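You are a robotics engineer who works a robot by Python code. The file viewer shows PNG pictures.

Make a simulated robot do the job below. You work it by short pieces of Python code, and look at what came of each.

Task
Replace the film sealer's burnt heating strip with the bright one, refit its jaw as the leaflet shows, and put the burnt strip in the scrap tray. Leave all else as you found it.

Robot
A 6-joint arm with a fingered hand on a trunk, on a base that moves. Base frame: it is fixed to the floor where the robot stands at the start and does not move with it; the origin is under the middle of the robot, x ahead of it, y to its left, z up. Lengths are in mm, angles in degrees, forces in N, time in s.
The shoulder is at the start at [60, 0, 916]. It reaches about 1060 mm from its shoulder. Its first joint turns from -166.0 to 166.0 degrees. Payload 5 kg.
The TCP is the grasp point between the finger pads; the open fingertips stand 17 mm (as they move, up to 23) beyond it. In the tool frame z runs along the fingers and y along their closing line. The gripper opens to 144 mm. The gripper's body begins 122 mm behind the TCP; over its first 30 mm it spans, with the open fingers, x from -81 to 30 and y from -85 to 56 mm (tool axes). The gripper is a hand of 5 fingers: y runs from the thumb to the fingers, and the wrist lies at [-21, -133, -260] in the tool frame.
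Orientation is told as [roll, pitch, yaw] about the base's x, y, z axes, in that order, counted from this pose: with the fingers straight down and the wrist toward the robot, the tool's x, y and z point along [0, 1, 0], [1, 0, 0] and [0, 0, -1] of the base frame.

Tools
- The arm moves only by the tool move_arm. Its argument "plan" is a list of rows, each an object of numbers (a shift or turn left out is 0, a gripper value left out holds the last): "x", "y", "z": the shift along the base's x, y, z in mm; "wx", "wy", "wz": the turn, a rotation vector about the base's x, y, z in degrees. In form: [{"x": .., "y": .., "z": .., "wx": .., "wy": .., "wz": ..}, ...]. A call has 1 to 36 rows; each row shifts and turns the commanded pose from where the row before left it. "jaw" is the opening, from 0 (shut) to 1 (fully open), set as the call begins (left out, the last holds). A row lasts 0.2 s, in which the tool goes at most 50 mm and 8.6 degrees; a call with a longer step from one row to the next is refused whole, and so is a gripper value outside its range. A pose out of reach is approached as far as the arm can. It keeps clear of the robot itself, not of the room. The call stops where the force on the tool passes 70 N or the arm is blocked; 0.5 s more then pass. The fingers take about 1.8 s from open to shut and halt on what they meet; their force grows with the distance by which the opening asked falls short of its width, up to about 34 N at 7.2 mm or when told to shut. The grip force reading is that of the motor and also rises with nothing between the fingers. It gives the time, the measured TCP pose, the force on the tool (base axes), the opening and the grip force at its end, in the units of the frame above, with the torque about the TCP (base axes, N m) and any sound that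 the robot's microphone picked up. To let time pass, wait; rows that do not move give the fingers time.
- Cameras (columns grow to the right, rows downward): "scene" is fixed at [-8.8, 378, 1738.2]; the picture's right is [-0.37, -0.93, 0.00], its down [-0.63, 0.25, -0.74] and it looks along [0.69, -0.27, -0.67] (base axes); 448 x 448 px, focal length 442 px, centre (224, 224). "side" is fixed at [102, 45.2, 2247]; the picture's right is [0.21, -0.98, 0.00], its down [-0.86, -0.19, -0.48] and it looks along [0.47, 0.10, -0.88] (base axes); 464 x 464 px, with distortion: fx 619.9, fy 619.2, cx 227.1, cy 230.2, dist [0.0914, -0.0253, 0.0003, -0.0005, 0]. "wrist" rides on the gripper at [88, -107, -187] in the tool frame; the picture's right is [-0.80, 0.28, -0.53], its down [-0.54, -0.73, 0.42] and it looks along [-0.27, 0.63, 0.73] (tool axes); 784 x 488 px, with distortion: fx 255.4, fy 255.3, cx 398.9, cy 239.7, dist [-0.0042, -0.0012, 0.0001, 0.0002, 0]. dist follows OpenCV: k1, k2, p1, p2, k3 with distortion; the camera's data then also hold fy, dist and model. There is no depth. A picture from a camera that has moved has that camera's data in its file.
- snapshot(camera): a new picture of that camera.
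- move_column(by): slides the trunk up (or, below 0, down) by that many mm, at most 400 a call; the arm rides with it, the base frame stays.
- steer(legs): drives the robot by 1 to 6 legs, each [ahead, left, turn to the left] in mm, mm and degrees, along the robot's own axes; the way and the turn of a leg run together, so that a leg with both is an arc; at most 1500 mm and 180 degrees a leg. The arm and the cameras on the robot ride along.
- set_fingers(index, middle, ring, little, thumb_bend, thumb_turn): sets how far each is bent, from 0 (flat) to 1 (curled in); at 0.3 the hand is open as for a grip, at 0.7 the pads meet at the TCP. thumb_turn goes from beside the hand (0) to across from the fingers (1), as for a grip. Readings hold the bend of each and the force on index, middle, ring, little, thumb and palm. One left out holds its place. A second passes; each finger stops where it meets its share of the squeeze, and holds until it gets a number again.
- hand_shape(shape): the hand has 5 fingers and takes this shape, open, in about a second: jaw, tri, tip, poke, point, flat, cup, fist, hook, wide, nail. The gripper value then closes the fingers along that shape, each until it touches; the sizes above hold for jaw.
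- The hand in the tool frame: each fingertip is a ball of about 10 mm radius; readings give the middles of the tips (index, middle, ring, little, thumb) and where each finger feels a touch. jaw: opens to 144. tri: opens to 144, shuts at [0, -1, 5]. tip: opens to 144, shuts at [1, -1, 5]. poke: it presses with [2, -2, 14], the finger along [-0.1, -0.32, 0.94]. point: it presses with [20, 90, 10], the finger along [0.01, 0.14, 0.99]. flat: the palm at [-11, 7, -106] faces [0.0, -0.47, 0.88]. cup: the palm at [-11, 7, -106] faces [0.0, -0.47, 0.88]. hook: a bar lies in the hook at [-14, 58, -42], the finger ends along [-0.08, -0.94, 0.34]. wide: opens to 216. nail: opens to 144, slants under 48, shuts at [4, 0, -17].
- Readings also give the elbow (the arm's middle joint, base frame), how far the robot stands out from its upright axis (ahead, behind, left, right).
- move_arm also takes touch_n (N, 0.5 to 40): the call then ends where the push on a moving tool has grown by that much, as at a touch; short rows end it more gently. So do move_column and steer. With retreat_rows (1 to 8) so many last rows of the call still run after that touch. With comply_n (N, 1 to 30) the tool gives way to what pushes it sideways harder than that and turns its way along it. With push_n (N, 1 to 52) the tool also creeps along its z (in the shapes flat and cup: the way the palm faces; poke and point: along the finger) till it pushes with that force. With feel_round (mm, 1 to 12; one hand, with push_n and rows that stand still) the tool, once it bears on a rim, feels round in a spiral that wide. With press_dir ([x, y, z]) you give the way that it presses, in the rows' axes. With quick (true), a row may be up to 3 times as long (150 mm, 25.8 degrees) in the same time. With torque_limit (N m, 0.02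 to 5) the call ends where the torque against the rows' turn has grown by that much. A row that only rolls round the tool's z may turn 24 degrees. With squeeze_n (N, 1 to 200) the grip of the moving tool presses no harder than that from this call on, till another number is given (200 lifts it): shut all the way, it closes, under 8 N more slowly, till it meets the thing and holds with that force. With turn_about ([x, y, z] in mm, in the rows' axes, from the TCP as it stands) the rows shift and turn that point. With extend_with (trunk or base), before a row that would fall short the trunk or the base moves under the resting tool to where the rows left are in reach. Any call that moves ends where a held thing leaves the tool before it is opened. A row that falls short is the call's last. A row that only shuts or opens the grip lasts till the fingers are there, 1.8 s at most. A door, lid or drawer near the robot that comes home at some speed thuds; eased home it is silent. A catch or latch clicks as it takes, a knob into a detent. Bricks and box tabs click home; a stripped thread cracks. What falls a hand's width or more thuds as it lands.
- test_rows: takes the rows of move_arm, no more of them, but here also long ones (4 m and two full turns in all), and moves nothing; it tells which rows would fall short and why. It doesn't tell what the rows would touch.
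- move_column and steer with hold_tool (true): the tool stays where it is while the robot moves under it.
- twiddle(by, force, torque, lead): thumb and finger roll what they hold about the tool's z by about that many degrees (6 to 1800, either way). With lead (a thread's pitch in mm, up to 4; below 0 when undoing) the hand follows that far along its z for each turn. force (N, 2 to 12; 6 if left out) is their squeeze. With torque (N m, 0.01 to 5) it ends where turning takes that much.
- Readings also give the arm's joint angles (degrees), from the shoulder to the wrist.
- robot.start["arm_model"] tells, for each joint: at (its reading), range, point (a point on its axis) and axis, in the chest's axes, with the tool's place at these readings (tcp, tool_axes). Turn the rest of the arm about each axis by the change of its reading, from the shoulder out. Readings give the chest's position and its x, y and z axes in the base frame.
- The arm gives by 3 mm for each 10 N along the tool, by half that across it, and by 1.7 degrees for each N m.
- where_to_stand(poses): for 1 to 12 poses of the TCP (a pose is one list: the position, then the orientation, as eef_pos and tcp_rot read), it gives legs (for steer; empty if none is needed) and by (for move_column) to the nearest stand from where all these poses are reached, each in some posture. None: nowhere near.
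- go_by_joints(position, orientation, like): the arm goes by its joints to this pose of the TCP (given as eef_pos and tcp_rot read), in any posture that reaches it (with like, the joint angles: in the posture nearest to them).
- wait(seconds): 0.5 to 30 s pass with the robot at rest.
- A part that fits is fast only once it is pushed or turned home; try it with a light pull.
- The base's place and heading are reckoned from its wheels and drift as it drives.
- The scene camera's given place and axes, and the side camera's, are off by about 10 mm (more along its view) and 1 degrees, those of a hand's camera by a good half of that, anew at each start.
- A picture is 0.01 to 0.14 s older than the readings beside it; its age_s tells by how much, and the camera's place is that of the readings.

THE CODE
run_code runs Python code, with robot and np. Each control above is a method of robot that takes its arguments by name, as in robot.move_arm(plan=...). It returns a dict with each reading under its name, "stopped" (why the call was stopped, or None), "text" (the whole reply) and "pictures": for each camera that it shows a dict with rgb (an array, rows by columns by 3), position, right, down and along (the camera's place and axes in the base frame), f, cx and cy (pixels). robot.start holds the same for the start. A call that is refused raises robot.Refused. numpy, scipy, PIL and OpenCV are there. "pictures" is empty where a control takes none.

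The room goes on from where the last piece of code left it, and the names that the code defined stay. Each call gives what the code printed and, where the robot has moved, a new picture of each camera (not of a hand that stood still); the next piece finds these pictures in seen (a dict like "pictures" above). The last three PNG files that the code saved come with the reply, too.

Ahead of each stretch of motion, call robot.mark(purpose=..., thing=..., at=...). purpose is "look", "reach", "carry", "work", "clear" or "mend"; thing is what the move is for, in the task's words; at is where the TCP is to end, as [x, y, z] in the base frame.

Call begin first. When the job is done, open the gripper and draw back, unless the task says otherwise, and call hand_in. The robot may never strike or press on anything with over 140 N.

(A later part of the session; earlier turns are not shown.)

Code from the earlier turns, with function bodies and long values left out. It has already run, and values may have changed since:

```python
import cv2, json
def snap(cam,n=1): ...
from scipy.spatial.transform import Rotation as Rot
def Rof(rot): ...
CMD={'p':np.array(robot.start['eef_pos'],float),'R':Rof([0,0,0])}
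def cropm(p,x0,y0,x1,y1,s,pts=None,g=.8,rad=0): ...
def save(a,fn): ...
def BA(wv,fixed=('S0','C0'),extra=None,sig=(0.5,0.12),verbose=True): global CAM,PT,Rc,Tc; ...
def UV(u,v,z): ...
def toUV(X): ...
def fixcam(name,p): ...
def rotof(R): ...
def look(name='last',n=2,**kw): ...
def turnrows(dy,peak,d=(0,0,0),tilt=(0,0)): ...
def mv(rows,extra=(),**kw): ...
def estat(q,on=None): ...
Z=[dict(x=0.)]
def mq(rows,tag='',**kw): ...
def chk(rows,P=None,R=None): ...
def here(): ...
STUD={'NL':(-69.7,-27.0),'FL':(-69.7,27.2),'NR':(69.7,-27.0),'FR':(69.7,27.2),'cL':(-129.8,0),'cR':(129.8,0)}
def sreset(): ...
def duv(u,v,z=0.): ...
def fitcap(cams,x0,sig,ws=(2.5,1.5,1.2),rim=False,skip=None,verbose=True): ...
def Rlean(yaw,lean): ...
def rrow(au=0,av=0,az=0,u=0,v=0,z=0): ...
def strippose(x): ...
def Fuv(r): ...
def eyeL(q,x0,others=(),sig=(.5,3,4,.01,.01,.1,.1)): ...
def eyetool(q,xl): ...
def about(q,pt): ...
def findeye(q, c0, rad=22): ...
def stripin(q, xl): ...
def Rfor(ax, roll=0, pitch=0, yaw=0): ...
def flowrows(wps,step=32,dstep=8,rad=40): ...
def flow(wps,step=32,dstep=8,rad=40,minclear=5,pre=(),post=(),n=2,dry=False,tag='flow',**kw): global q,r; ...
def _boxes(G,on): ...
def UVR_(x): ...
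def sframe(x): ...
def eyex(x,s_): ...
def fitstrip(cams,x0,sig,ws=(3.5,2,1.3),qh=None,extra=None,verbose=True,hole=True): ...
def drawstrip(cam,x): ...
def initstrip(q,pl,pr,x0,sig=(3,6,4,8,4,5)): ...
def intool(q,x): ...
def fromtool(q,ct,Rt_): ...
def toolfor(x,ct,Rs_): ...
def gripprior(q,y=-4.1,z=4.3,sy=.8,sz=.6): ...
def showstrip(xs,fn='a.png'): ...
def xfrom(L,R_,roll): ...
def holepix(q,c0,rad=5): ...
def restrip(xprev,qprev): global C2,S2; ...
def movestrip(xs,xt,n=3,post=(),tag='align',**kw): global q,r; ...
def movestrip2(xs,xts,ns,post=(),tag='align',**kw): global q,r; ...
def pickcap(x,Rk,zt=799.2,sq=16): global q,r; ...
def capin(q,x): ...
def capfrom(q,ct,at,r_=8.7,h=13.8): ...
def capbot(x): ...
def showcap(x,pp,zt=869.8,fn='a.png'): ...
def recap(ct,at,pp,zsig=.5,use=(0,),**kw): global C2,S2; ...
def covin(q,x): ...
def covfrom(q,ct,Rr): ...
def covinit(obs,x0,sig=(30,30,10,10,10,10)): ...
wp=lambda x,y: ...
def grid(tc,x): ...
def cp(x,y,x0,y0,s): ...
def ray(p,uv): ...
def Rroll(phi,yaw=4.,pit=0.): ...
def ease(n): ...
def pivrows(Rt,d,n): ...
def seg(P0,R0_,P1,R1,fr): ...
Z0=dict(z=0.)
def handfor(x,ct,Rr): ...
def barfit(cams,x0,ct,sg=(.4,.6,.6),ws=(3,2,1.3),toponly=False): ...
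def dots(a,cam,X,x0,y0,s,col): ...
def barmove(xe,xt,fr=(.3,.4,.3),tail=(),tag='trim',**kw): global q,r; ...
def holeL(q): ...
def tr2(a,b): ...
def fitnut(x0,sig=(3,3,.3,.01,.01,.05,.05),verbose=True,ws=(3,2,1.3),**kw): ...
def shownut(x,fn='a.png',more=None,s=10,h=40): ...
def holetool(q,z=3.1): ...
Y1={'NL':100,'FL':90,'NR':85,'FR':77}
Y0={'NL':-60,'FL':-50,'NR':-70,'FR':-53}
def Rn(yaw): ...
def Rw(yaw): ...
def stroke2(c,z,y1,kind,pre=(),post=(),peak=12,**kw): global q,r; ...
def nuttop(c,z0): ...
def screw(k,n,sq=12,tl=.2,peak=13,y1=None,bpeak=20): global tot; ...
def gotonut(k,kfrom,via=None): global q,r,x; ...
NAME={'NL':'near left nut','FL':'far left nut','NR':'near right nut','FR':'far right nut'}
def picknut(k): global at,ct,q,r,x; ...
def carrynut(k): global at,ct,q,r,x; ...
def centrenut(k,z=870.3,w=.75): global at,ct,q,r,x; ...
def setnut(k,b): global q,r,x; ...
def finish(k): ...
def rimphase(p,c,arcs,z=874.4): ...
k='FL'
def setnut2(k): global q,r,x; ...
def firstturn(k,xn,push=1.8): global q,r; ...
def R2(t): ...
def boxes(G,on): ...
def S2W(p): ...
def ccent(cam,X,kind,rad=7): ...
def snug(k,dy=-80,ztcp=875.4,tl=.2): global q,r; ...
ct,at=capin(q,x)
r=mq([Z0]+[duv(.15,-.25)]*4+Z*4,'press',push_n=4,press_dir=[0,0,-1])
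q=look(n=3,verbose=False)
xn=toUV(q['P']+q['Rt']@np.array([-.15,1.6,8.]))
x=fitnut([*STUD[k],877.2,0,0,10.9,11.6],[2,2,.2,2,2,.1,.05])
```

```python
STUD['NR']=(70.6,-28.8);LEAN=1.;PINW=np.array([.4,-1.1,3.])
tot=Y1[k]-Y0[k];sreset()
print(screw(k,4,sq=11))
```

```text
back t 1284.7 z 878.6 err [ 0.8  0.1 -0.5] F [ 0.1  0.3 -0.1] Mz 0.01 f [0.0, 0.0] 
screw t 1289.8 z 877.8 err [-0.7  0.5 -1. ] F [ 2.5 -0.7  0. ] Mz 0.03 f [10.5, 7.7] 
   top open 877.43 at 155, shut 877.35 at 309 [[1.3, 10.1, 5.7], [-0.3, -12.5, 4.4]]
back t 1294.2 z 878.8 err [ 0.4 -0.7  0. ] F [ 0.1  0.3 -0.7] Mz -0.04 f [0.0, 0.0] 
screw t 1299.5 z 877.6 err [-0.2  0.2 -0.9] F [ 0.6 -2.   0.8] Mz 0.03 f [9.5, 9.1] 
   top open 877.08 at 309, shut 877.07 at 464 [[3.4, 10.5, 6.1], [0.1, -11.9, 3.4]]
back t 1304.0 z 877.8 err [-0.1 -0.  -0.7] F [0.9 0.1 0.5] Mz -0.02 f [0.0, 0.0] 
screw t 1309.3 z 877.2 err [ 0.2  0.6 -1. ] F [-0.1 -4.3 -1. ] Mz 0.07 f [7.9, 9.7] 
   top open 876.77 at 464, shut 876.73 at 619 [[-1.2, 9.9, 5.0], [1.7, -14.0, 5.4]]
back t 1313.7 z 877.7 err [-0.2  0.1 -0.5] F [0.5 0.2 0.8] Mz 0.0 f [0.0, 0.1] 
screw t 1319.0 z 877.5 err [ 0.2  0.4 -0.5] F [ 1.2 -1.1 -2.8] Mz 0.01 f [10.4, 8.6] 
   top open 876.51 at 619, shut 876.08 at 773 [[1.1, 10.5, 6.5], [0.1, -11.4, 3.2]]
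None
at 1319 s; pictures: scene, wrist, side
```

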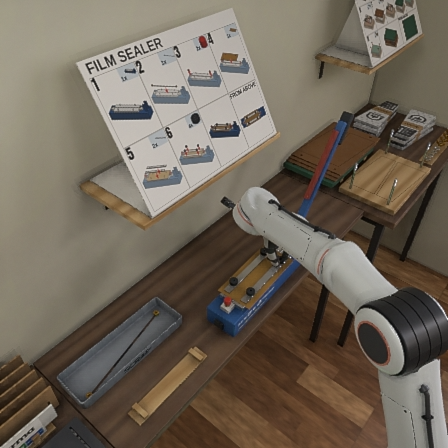

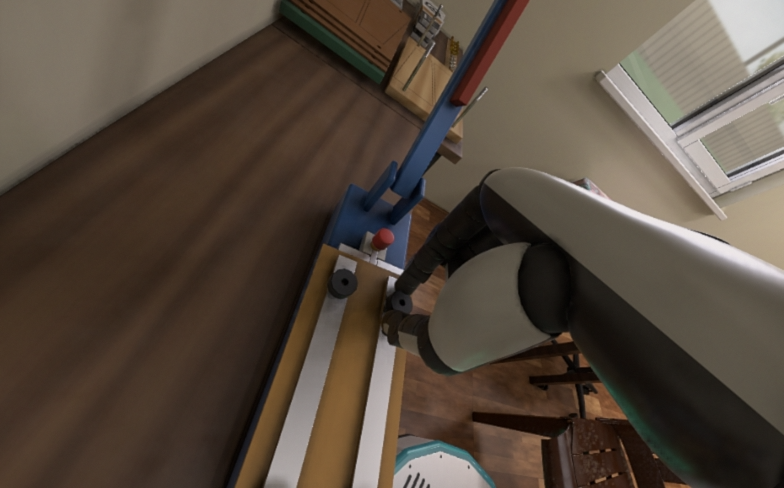

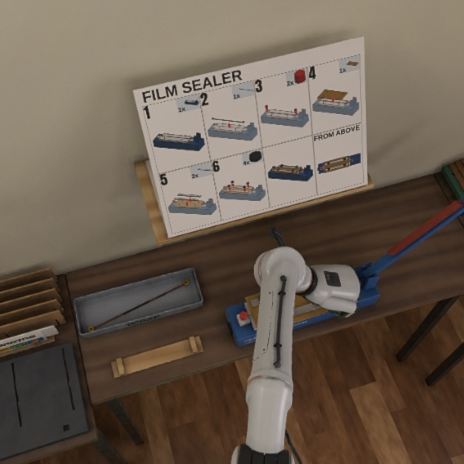

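```python
s=screw(k,4,sq=11,tl=.15)
if s is None: s=screw(k,1,sq=12,tl=.12,peak=11)
print(s,tot,r['moment'],r.get('touch'))
```

```text
back t 1323.5 z 878.4 err [0.3 0.1 0.4] F [0.3 0.7 0.1] Mz 0.01 f [0.0, 0.0] 
screw t 1328.8 z 877.3 err [ 0.4 -0.1 -0.7] F [ 2.   0.7 -1.5] Mz 0.03 f [10.4, 7.6] 
   top open 876.29 at 773, shut 875.71 at 927 [[2.7, 9.2, 5.3], [-0.7, -11.6, 3.0]]
back t 1333.2 z 878.4 err [ 0.7 -0.2  0.4] F [-0.4  0.5  0.4] Mz 0.03 f [0.1, 0.1] 
screw t 1338.3 z 877.5 err [ 0.   0.6 -0.5] F [ 2.  -1.9 -2.7] Mz 0.03 f [10.9, 8.0] 
   top open 875.94 at 927, shut 875.55 at 1082 [[2.7, 9.7, 7.2], [-0.5, -12.2, 4.1]]
back t 1342.7 z 878.7 err [0.7 0.4 0.7] F [-0.2 -0.2  0.5] Mz 0.02 f [0.0, 0.0] 
screw t 1347.7 z 877.3 err [-1.3  0.6 -0.7] F [ 0.7 -4.7 -1. ] Mz 0.03 f [12.7, 10.1] 
   top open 875.68 at 1082, shut 874.86 at 1237 [[0.8, 11.8, 6.9], [0.9, -10.9, 4.3]]
back t 1352.5 z 877.0 err [-0.2  0.6 -1. ] F [-0.2  0.2 -0.2] Mz 0.01 f [0.0, 0.0] 
screw t 1357.8 z 877.1 err [-0.  -0.1 -0.9] F [ 2.9 -1.3 -0.5] Mz 0.03 f [10.1, 5.7] 
   top open 875.43 at 1237, shut 874.44 at 1392 [[1.7, 8.5, 5.9], [1.6, -11.6, 3.3]]
back t 1363.1 z 877.4 err [-1.2  0.5 -0.6] F [-0.1 -0.6 -0.4] Mz 0.02 f [0.1, 0.0] 
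screw t 1369.5 z 877.7 err [ 0.8  0.6 -0.3] F [ 2.2 -0.8 -3.6] Mz 0.08 f [9.8, 7.9] 
   top open 875.05 at 1392, shut 874.40 at 1547 [[2.9, 10.4, 6.3], [1.0, -11.5, 4.4]]
None 1547.2943301670125 [0.0, 0.0, 0.08] [[2.9, 10.4, 6.3], None, None, None, [1.0, -11.5, 4.4]]
at 1370 s; pictures: scene, wrist, side
```

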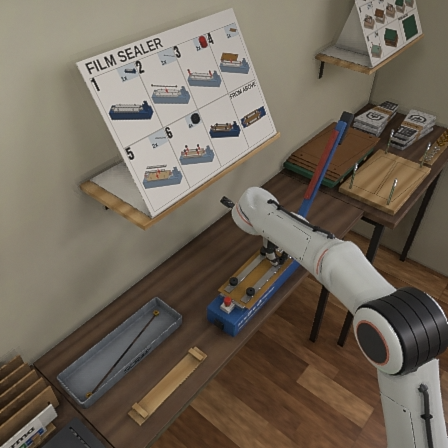

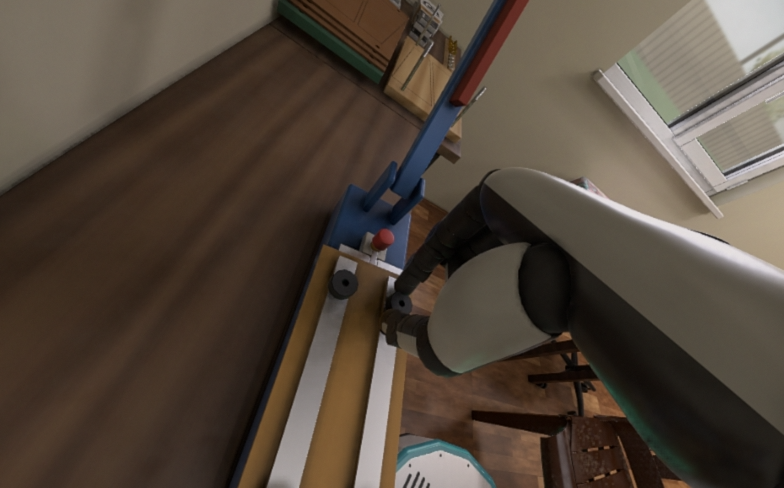

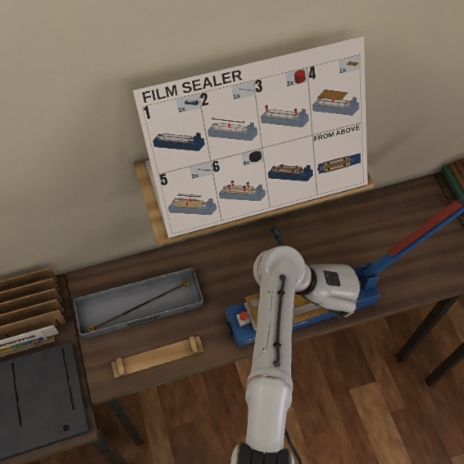

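```python
def deepback(k,y1=71,z=875.4):
    global r,q
    c=UV(*STUD[k],0);y0=rotof(q['Rt'])[2];tg=np.r_[c[:2],0]-Rw(y1)@PINW;tg[2]=z
    here();d=tg-CMD['p'];up=.8 if y0<-20 else 0
    rows=turnrows(y1-y0,18,d=[d[0],d[1],0]);rows[0]['z']+=up
    tl=Rot.from_matrix(Rw(y0)@q['Rt'].T).as_rotvec(degrees=True);rows[0]['wx']+=float(tl[0]);rows[0]['wy']+=float(tl[1])
    for w_,e_ in zip(rows[-5:],(.15,.25,.25,.2,.15)): w_['z']+=float((d[2]-up)*e_)
    r=mq(Z+rows,'back',jaw=.215);q=look(n=3,verbose=False);print(toUV(q['P']),r.get('touch'))
def snug(k,dy=-80,ztcp=875.4,tl=.22):
    global r,q
    x=fitnut([*STUD[k],874.3,0,0,10.9,11.6],[1,1,.05,.02,.02,.1,.05]);c=UV(*((x[:2]+STUD[k])/2),0)
    tg=np.r_[c[:2],0]-q['Rt']@np.array([.4,-.8,3.]);tg[2]=ztcp;d=tg-q['P'];print('off',d)
    if np.linalg.norm(d[:2])>1.3 or d[2]<-1.2:
        r=mq([dict(x=float(d[0]*e),y=float(d[1]*e),z=float(d[2]*e)) for e in(.6,.4)],'sink',touch_n=3);q=look(n=2,verbose=False)
    print(toUV(q['P']),r.get('touch'));y0=rotof(q['Rt'])[2];c[2]=872
    r=mq(Z+turnrows(dy,7),'snug',jaw=0,squeeze_n=20,turn_about=[float(v_) for v_ in c-q['P']],torque_limit=tl);q=look(n=3)
    print('turned',y0-rotof(q['Rt'])[2],r['finger forces'][::4],r.get('touch'),Fuv(r));return y0-rotof(q['Rt'])[2]
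LEAN=2.;deepback(k);tot+=snug(k);print(tot)
```

```text
back t 1374.6 uv [ 69.85 -27.36 876.5 ] [0.4, -1.8, 70.5] F [-0.3 -0.6 -0.4] M [-0.04, -0.03, -0.01] open 29.2 None []
[ 70.81 -27.43 878.  ] None
  cap [ 71.3  -28.4  874.3   -0.    -0.    10.89  11.59] [(34, np.float64(0.22))]
off [-0.32 -0.16 -2.6 ]
sink t 1375.5 uv [ 69.89 -28.53 874.9 ] [0.4, -1.8, 70.5] F [0.5 0.3 1.4] M [-0.01, 0.0, 0.0] open 29.2 None []
[ 70.85 -28.01 875.11] None
snug t 1381.6 uv [ 70.73 -28.66 872.7 ] [0.1, -1.7, -7.8] F [-0.6 -4.  -0.2] M [-0.01, 0.0, 0.22] open 14.0 stopped in row 19: the torque grew by the amount asked; the commanded pose is now the measured one ['stopped in row 19: the torque grew by the amount asked; the commanded pose is now the measured one']
  track uv [ 71.5  -27.95 873.8 ] rot [ 0.19 -1.76 -7.81] vs read [ 0.99 -0.32  1.1 ] n 149 mad 0.16 out 0.12
turned 78.46418468382197 [20.3, 21.2] [[1.1, 9.2, 5.8], None, None, None, [0.0, -11.3, 3.7]] [ 3.2  -2.48 -0.2 ]
1625.7585148508344
at 1382 s; pictures: scene, wrist, side
```

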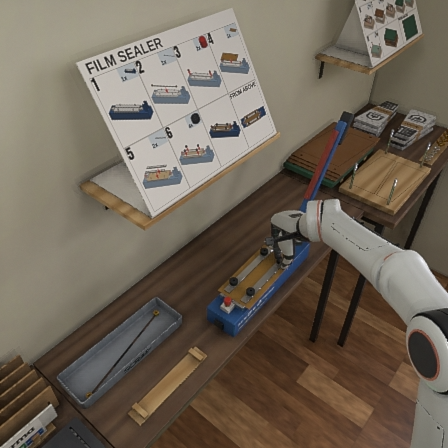

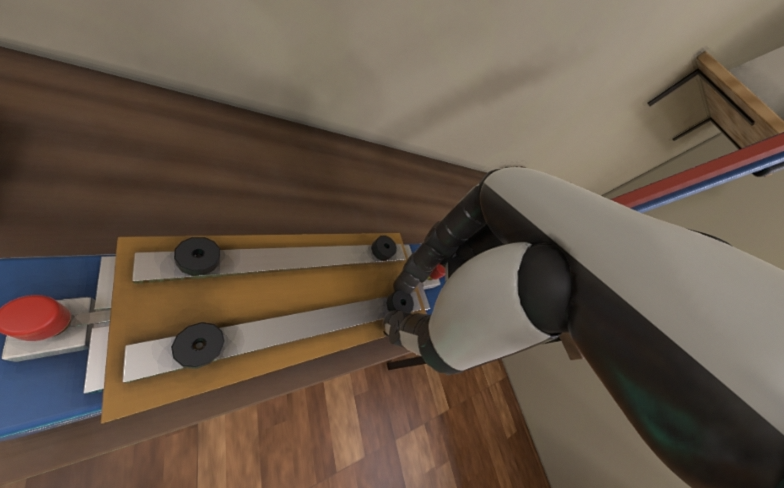

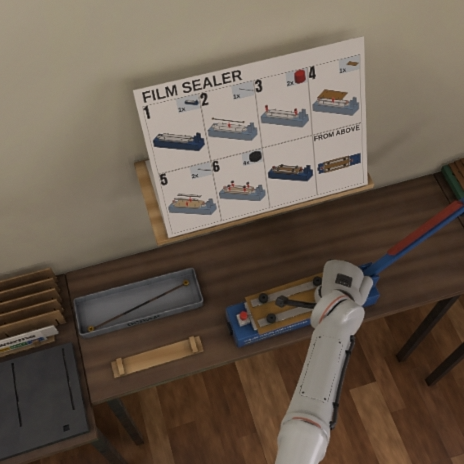

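```python
import inspect
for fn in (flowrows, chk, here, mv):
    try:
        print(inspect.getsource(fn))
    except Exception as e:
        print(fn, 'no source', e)
print(CMD)
print(toUV(np.array([537,-32,994.])))
print(robot.start['eef_pos'], robot.start['tcp_rot'], robot.start['opening'])
print(boxes)
```

```text
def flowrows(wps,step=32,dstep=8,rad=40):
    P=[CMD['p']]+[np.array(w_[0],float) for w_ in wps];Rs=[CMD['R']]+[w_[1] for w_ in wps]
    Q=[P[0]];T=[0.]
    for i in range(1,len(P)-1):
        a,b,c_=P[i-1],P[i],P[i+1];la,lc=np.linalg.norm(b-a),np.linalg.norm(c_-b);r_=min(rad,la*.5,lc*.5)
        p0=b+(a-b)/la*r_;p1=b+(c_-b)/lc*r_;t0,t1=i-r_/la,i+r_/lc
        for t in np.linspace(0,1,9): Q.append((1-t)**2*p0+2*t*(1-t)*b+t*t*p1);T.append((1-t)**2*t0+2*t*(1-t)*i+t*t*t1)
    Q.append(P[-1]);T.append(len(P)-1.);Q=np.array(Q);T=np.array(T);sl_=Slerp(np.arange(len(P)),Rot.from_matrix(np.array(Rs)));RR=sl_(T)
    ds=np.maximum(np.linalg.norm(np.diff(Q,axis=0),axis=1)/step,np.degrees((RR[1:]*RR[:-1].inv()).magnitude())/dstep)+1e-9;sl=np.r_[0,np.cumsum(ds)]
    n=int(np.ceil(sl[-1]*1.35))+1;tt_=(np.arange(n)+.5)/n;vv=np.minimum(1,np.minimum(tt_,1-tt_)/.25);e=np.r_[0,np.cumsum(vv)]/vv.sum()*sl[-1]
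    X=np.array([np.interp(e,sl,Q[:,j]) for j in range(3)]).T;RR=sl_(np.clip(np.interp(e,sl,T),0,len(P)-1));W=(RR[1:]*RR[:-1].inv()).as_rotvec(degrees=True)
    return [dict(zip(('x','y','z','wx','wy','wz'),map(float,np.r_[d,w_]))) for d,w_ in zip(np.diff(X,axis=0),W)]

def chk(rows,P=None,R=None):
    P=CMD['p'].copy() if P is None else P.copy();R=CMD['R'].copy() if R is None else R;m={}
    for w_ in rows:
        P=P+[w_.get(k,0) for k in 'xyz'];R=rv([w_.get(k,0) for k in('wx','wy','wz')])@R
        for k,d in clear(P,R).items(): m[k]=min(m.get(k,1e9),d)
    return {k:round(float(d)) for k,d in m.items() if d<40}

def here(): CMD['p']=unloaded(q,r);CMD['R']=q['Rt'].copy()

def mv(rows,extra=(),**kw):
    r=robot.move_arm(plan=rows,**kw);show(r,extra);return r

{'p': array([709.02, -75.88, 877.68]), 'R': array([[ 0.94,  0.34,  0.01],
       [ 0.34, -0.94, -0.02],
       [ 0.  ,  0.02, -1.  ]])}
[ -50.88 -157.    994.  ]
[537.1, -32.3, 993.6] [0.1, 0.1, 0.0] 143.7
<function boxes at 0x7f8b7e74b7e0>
at 1382 s; pictures: none, as the robot has not moved
```

```python
robot.mark(purpose='clear', thing='near-right black nut', at=[708.4,-75.4,922.7])
rows=[dict(x=0,y=0,z=0)]*3+[dict(x=0,y=0,z=float(50*e_)) for e_ in ease(6)]
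r=mq(rows,'off',jaw=0.215,squeeze_n=200)
q=look(n=2)
print(toUV(q['P']), r['eef_pos'], r['tcp_rot'], r['opening'], r['wrist_force'])
flow([(UV(40,-70,965),Rof([0,0,-4])),(np.array([537.,-32,1000]),Rof([0,0,0]))],dry=True)
```

```text
off t 1385.2 uv [ 69.66 -29.55 923.1 ] [0.3, -1.9, -8.2] F [-0.2  0.  -0.4] M [0.05, 0.0, 0.03] open 30.8 None []
  track uv [ 70.61 -28.36 924.11] rot [ 0.15 -1.64 -8.1 ] vs read [ 1.5  -0.24  1.01] n 192 mad 0.19 out 0.15
[ 70.61 -28.36 924.11] [707.1, -74.9, 923.1] [0.3, -1.9, -8.2] 30.8 [-0.2, 0.0, -0.4]
rows 10 clear {}
at 1385 s; pictures: scene, wrist, side
```

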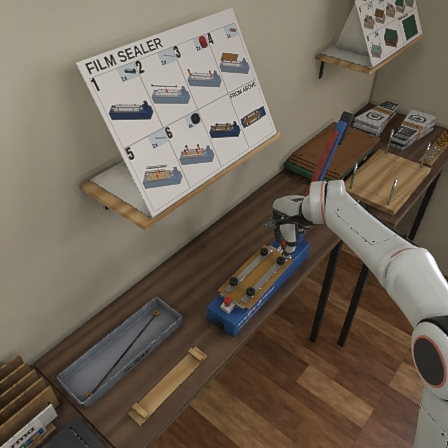

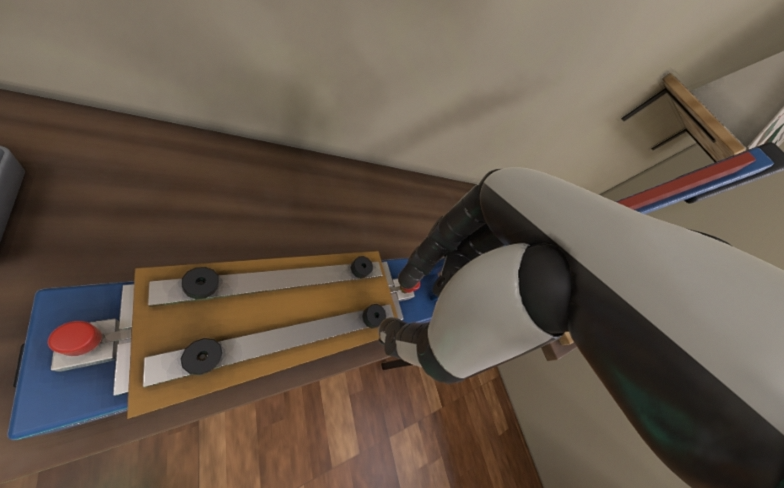

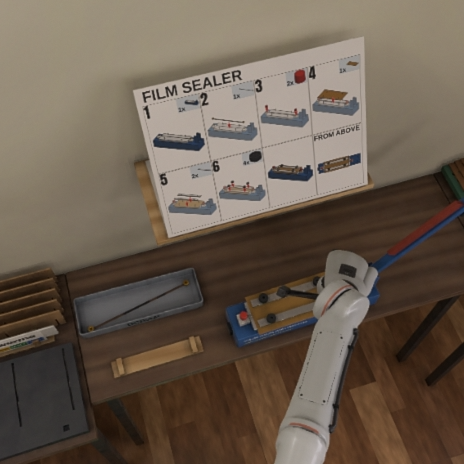

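```python
for k in ('NL','FL','FR','NR'):
    u_,v_=STUD[k]
    try:
        o=fitnut([u_,v_,874.3,0,0,10.9,11.6],sig=(3,3,3,.01,.01,.03,.05))
        print(k,o if not isinstance(o,tuple) else o[0])
    except Exception as e: print(k,'err',e)
save(cropm(q,20,230,460,430,3,g=.7),'fin1.png')
```

```text
cap [-70.42 -32.77 880.73   0.    -0.    10.91  11.6 ] [(48, np.float64(0.15))]
NL [-70.42 -32.77 880.73   0.    -0.    10.91  11.6 ]
  cap [-71.65  20.92 878.18   0.    -0.    10.91  11.6 ] [(48, np.float64(0.21))]
FL [-71.65  20.92 878.18   0.    -0.    10.91  11.6 ]
  cap [ 69.74  26.   872.86  -0.    -0.    10.9   11.59] [(48, np.float64(0.19))]
FR [ 69.74  26.   872.86  -0.    -0.    10.9   11.59]
  cap [ 71.07 -28.32 872.75  -0.    -0.    10.9   11.59] [(36, np.float64(0.19))]
NR [ 71.07 -28.32 872.75  -0.    -0.    10.9   11.59]
at 1385 s; pictures: fin1.png
```

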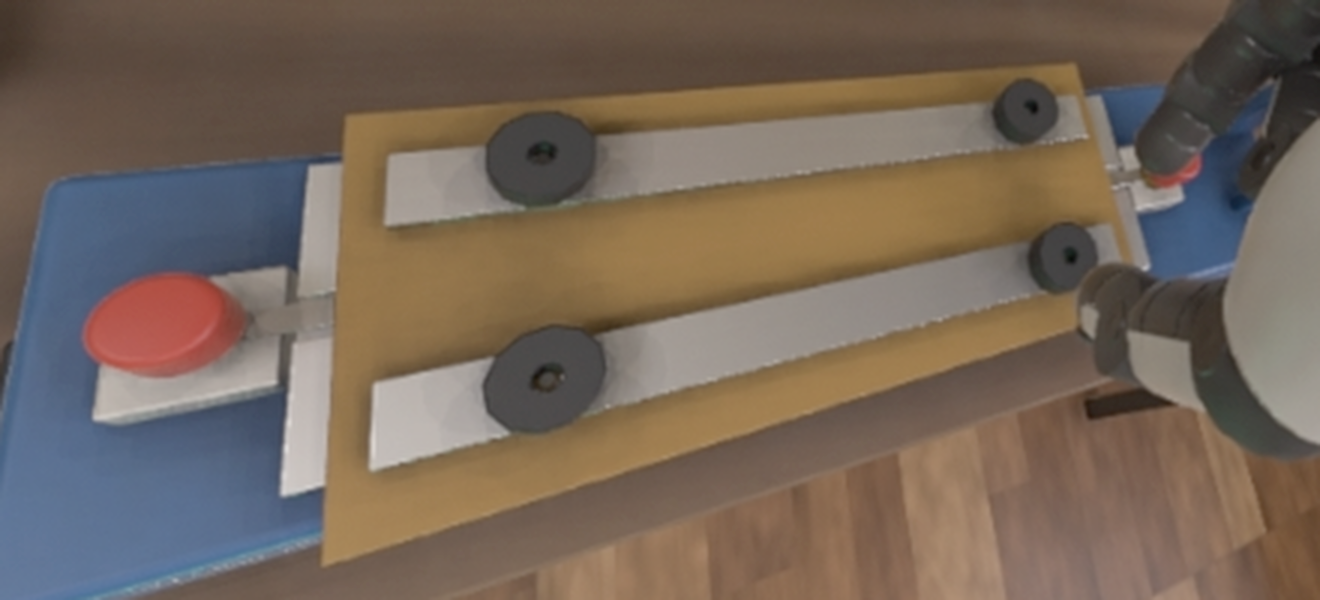

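```python
qA=q
robot.mark(purpose='clear', thing='film sealer', at=[560,-45,1000])
flow([(UV(45,-65,962),Rof([0,0,-5])),(np.array([560.,-45,1000]),Rof([0,0,0]))],jaw=1.0)
qB=q
print(r['eef_pos'],r['opening'],r['wrist_force'],r.get('touch'))
```

```text
rows 9 clear {}
flow t 1387.4 uv [ -29.19 -144.05 1000.  ] [0.0, -0.4, -0.1] F [-0.1 -0.3  0.5] M [-0.01, -0.04, -0.01] open 137.4 None []
  track uv [ -28.18 -145.19 1001.41] rot [-0.02 -0.09  0.05] vs read [-0.5  -1.44  1.41] n 298 mad 0.11 out 0.05
      err uv [ 0.12 -1.9   1.41]
[558.9, -44.6, 1000.0] 137.4 [-0.1, -0.3, 0.5] None
at 1389 s; pictures: scene, wrist, side
```

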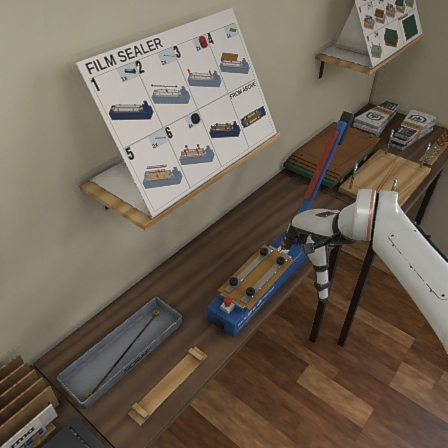

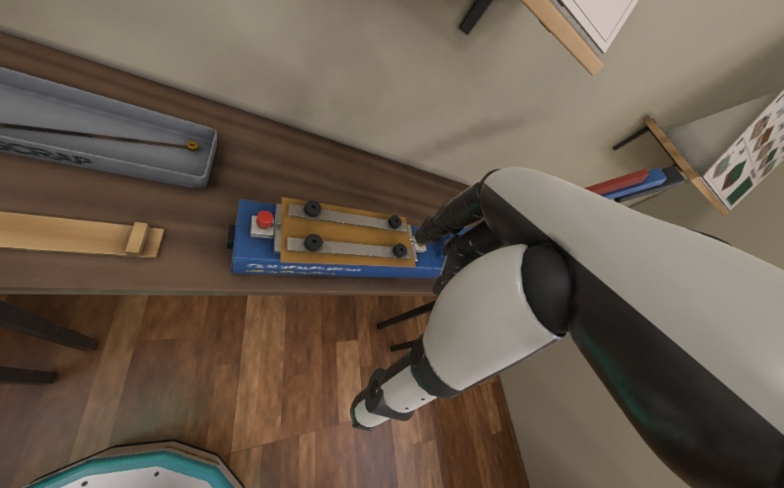

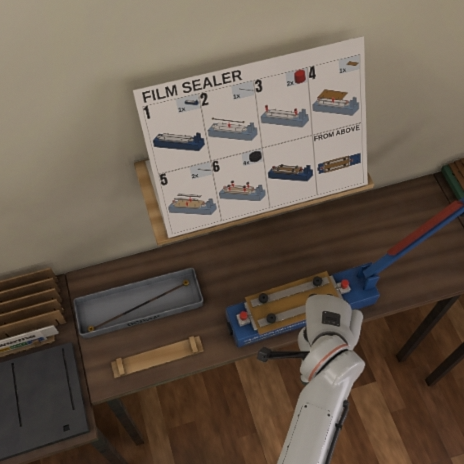

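```python
for k in ('NL','FL','FR','NR'):
    u_,v_=STUD[k]
    try:
        o=fitcap([qA,qB],[u_,v_,874.3,0,0,10.9,11.6],(3,3,5,.01,.01,.5,.05),ws=(3,2,1.3),verbose=True)
    except Exception as e: print(k,'err',e)
print(list(CAM.keys())[:30])
sc=snap('scene',6); sd=snap('side',6)
def g(p): return p['rgb'] if isinstance(p,dict) else p
a=np.hstack([cropm(CAM['C0'],40,200,340,440,3),cropm(sc,40,200,340,440,3)])
b=np.hstack([cropm(CAM['S0'],60,190,460,390,2.25),cropm(sd,60,190,460,390,2.25)])
print(a.shape,b.shape)
save(a,'finA.png'); save(b,'finB.png')
w0=robot.start['pictures']['wrist']
save(np.vstack([cropm(w0,200,160,500,310,4,g=.7),cropm(qB,200,160,500,310,4,g=.7)]),'finC.png')
```

```text
cap [-70.5  -32.16 875.2    0.    -0.    11.19  11.59] [(48, np.float64(0.15)), (48, np.float64(0.36))]
  cap [-71.69  21.94 875.13   0.    -0.    11.08  11.59] [(48, np.float64(0.19)), (49, np.float64(0.29))]
  cap [ 69.43  25.69 873.56  -0.     0.    10.73  11.59] [(48, np.float64(0.13)), (50, np.float64(0.24))]
  cap [ 70.84 -28.46 873.42  -0.     0.    10.82  11.59] [(36, np.float64(0.19)), (50, np.float64(0.17))]
['W0', 'W1', 'W2', 'W3', 'W4', 'S0', 'C0', 'W5', 'W2b', 'W6', 'W7', 'last', 'W8', 'P1', 'P2', 'relFL', 'T1', 'relNR', 'T2', 'T3', 'relFR', 'T4', 'N1', 'B1', 'B2', 'B3', 'B4', 'B5', 'B6', 'B7']
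(720, 1800, 3) (450, 1800, 3)
at 1396 s; pictures: finA.png, finB.png, finC.png
```

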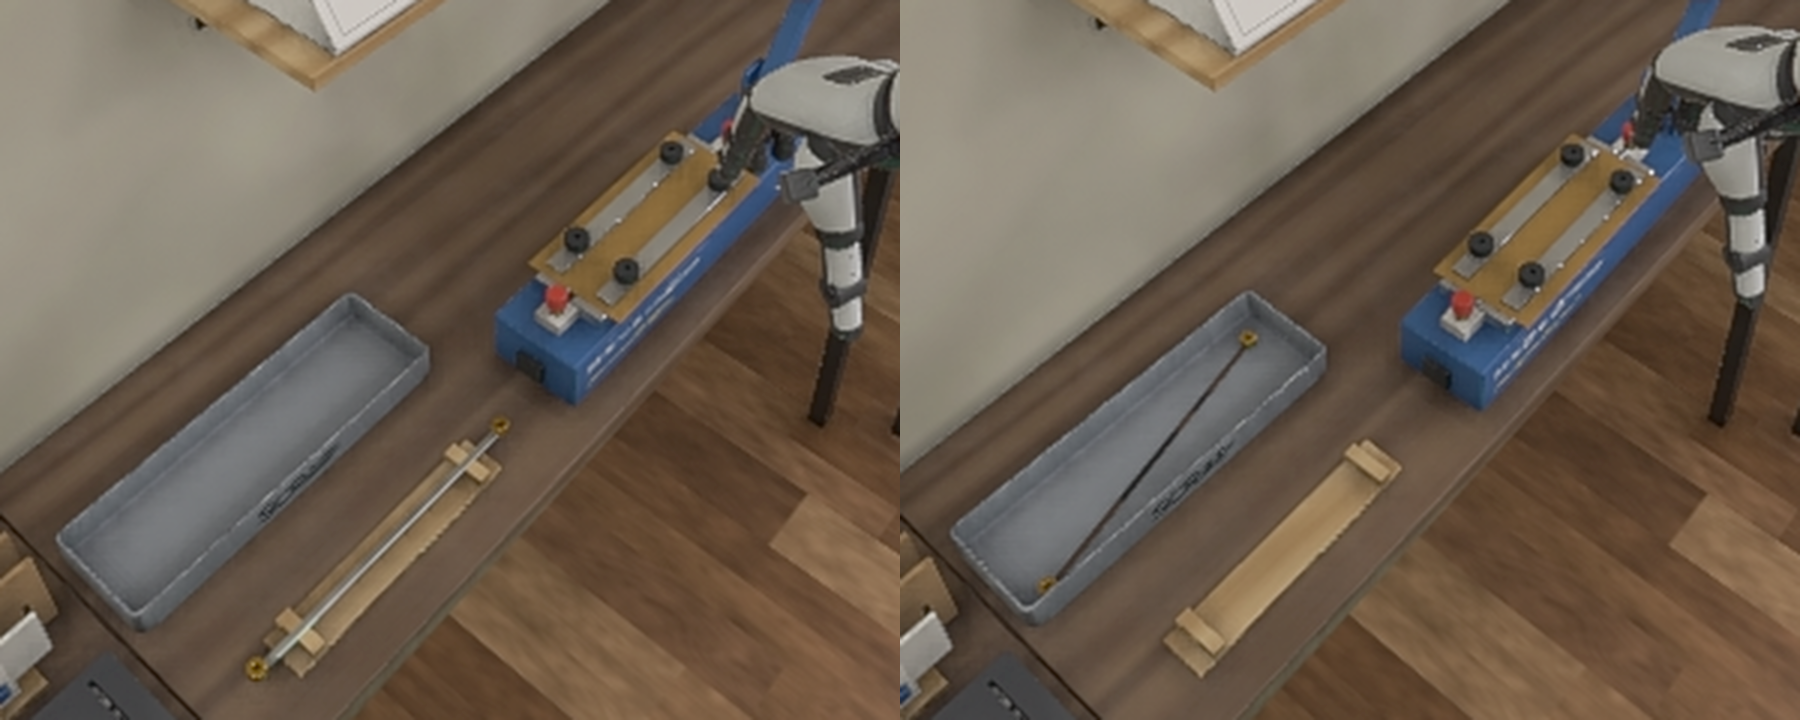

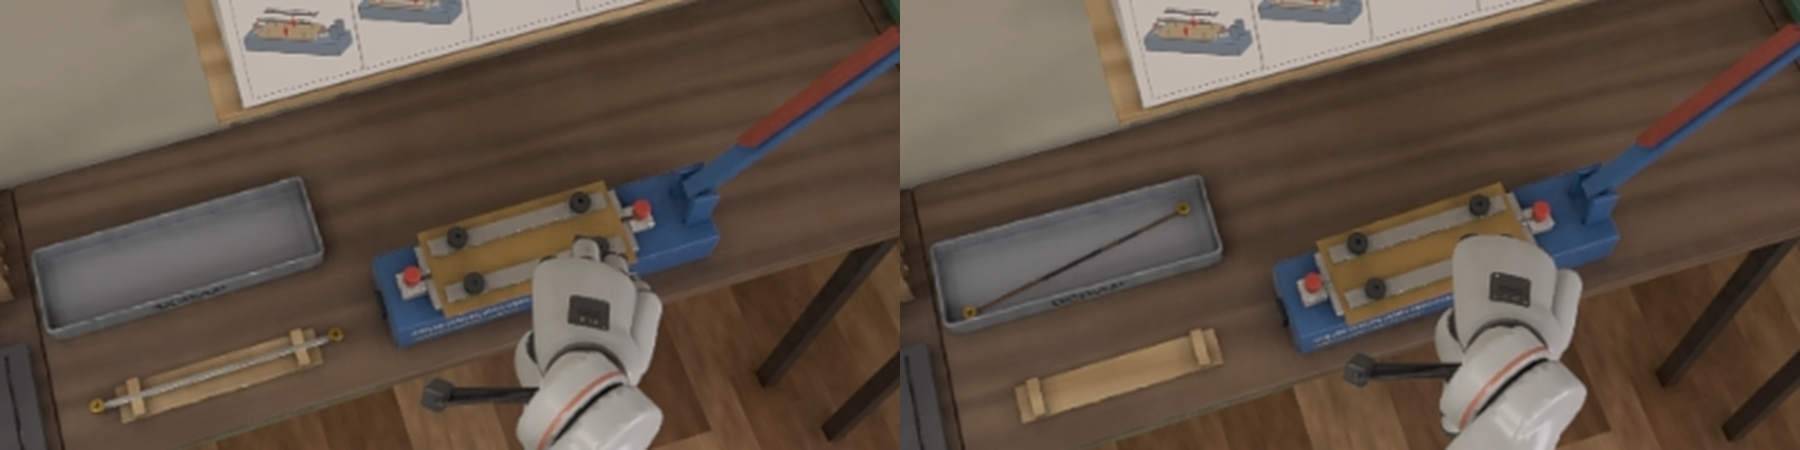

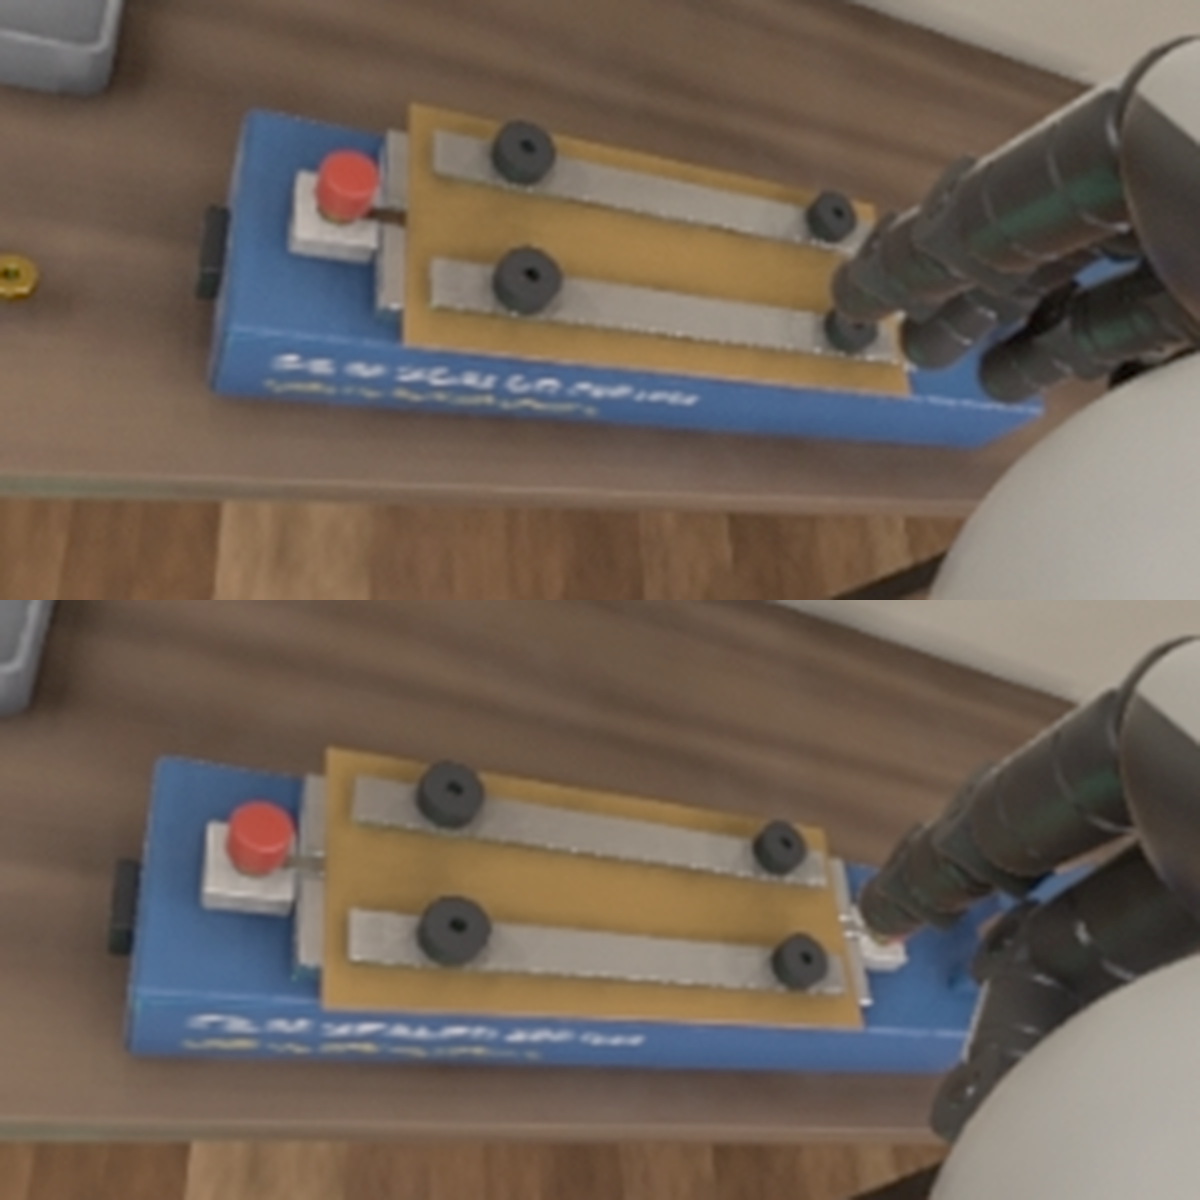

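```python
th=np.radians(-1.3)
def back(u,v):
    u-=-1.5; v-=-4.2
    return u*np.cos(th)-v*np.sin(th), u*np.sin(th)+v*np.cos(th)
for nm in ('W0','W1','W2','W3','W4'):
    c=CAM[nm]; print(nm, np.round(toUV(np.array(c['position'])),0))
print('now', np.round(toUV(np.array(qA['position'])),0), np.round(toUV(np.array(qB['position'])),0))
for k in ('NL','FL','FR'):
    u_,v_=back(*map(float,STUD[k]))
    for pair in (('W0','W1'),('W0','W2')):
        try:
            print(k,pair,end=' ')
            fitcap([CAM[n_] for n_ in pair],[u_,v_,874.3,0,0,10.9,11.6],(3,3,5,.01,.01,.5,.05),ws=(3,2,1.3),verbose=True)
        except Exception as e: print('err',e)
save(np.hstack([cv2.resize(CAM[n_]['rgb'],None,fx=1,fy=1) for n_ in ('W1','W2')]),'finD.png')
```

```text
W0 [-178. -204. 1179.]
W1 [-170. -161. 1149.]
W2 [-161. -129. 1096.]
W3 [-159. -129. 1062.]
W4 [  -5. -150. 1059.]
now [ -65.  -60. 1107.] [-156. -192. 1187.]
NL ('W0', 'W1')   cap [-68.8  -25.33 872.17   0.     0.    10.84  11.59] [(49, np.float64(0.16)), (49, np.float64(0.28))]
NL ('W0', 'W2')   cap [-69.02 -25.76 872.92  -0.    -0.    10.82  11.59] [(49, np.float64(0.15)), (32, np.float64(0.15))]
FL ('W0', 'W1')   cap [-69.03  28.93 872.64  -0.     0.    10.73  11.59] [(50, np.float64(0.23)), (48, np.float64(0.25))]
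FL ('W0', 'W2')   cap [-68.45  30.37 870.84  -0.    -0.    10.67  11.59] [(50, np.float64(0.17)), (39, np.float64(0.17))]
FR ('W0', 'W1')   cap [ 72.27  29.06 871.8   -0.     0.    10.66  11.59] [(50, np.float64(0.2)), (21, np.float64(0.54))]
FR ('W0', 'W2')   cap [ 71.63  28.36 873.38  -0.     0.    10.28  11.59] [(50, np.float64(0.24))]
at 1396 s; pictures: finD.png
```

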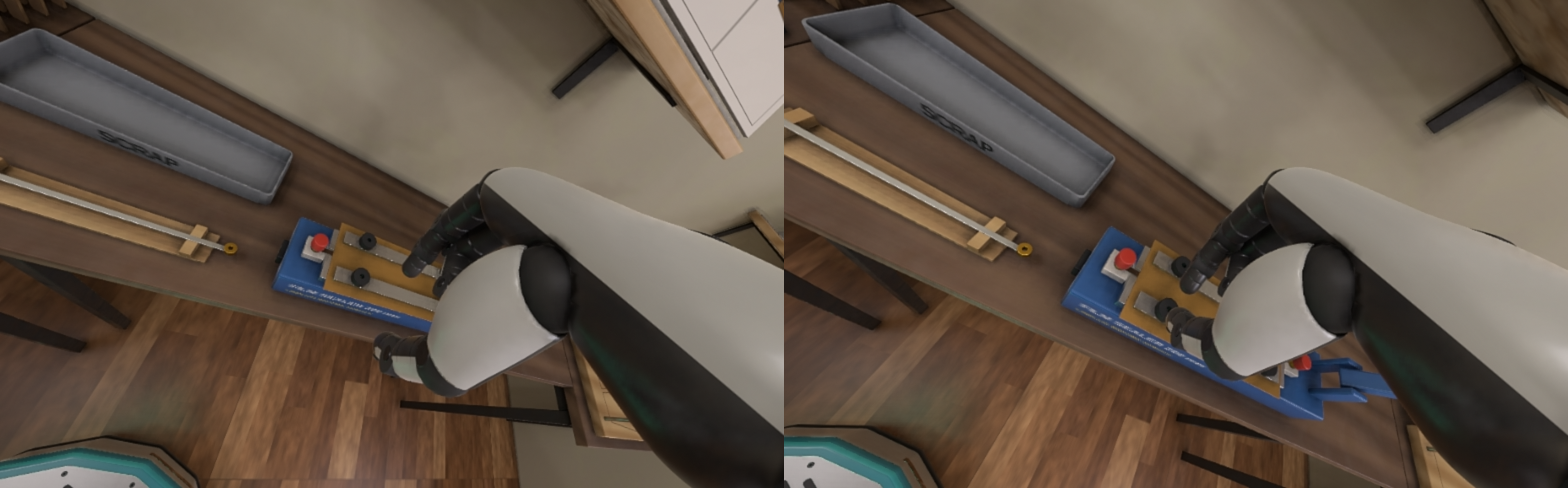

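```python
scn=fixcam('C0',snap('scene',10)); sdn=fixcam('S0',snap('side',10))
for k in ('NL','FL','FR'):
    u1,v1=map(float,STUD[k]); u_,v_=back(u1,v1)
    print(k,'start',end=' '); a_=fitcap([CAM['C0'],CAM['S0']],[u_,v_,874.3,0,0,10.9,11.6],(4,4,6,.01,.01,.3,.05),ws=(2,1.5,1.3),verbose=True)
    print(k,'now  ',end=' '); b_=fitcap([scn,sdn],[u1,v1,874.3,0,0,10.9,11.6],(4,4,6,.01,.01,.3,.05),ws=(2,1.5,1.3),verbose=True)
save(np.hstack([cropm(CAM['C0'],200,230,310,340,8),cropm(scn,200,230,310,340,8)]),'finE.png')
```

```text
NL start   cap [-69.79 -26.64 873.54   0.     0.    10.6   11.59] [(50, np.float64(0.16)), (50, np.float64(0.08))]
NL now     cap [-70.23 -32.53 873.43  -0.    -0.    10.64  11.59] [(50, np.float64(0.19)), (50, np.float64(0.12))]
FL start   cap [-69.99  26.98 874.3    0.     0.    10.53  11.59] [(50, np.float64(0.21)), (50, np.float64(0.14))]
FL now     cap [-71.77  20.83 874.04   0.     0.    10.55  11.59] [(50, np.float64(0.22)), (50, np.float64(0.1))]
FR start   cap [ 69.86  26.87 874.62   0.     0.    10.46  11.59] [(51, np.float64(0.26)), (50, np.float64(0.18))]
FR now     cap [ 68.57  24.87 872.95   0.     0.    10.45  11.59] [(51, np.float64(0.23)), (50, np.float64(0.17))]
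at 1408 s; pictures: finE.png
```

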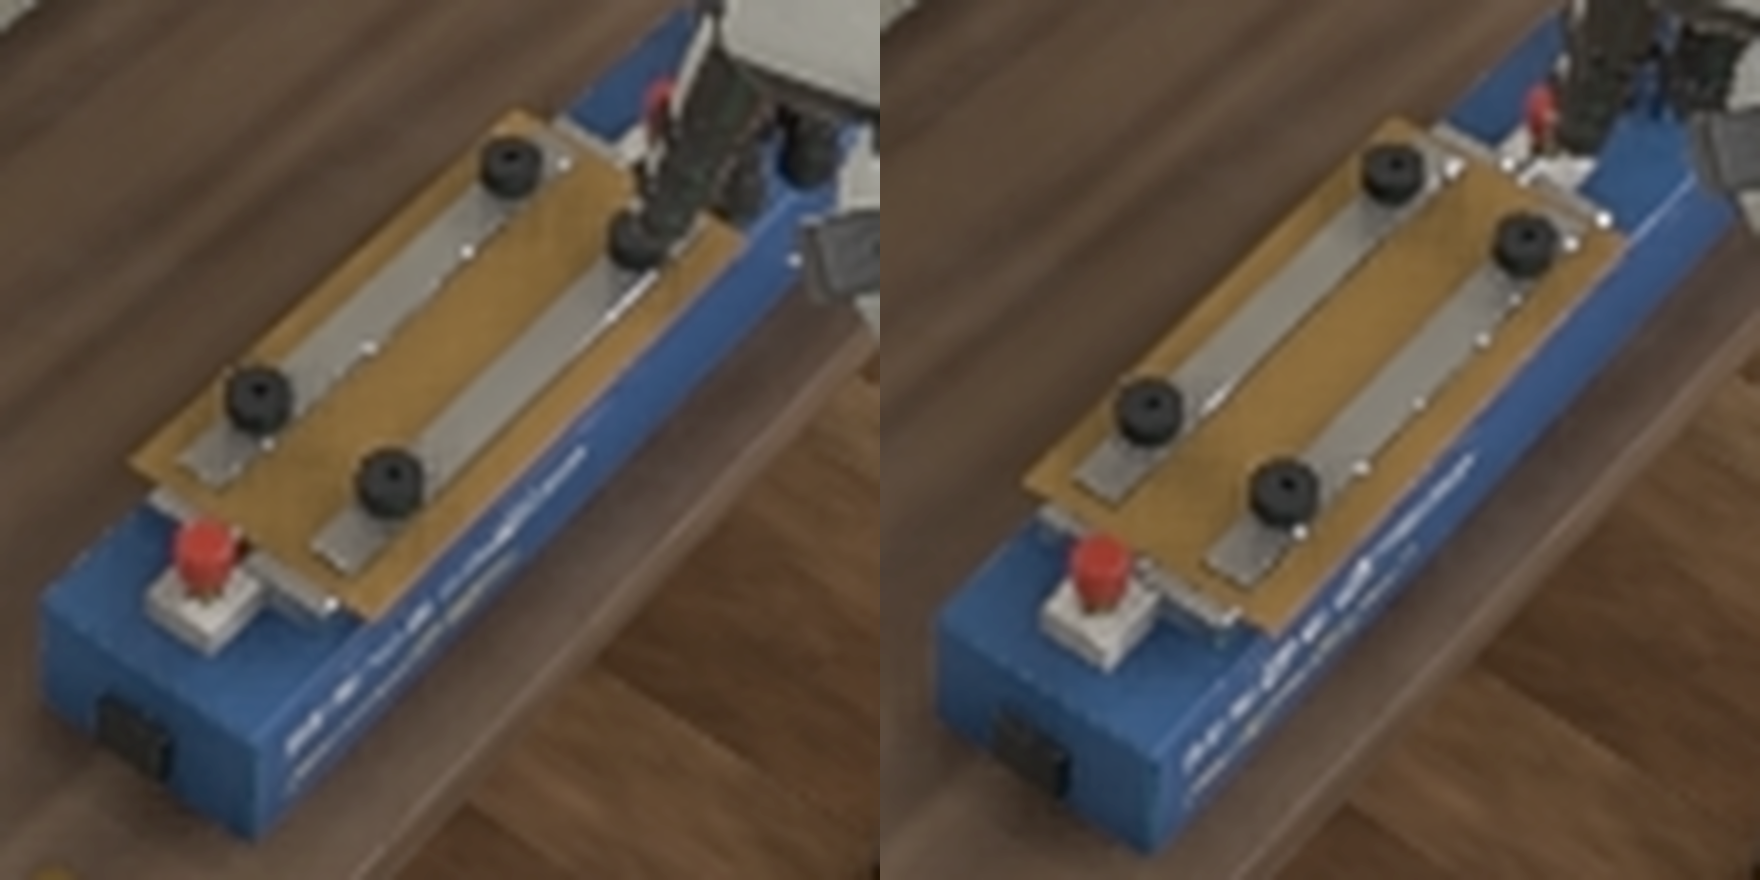

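Request:
hand_in()

```text
Handed in.
```

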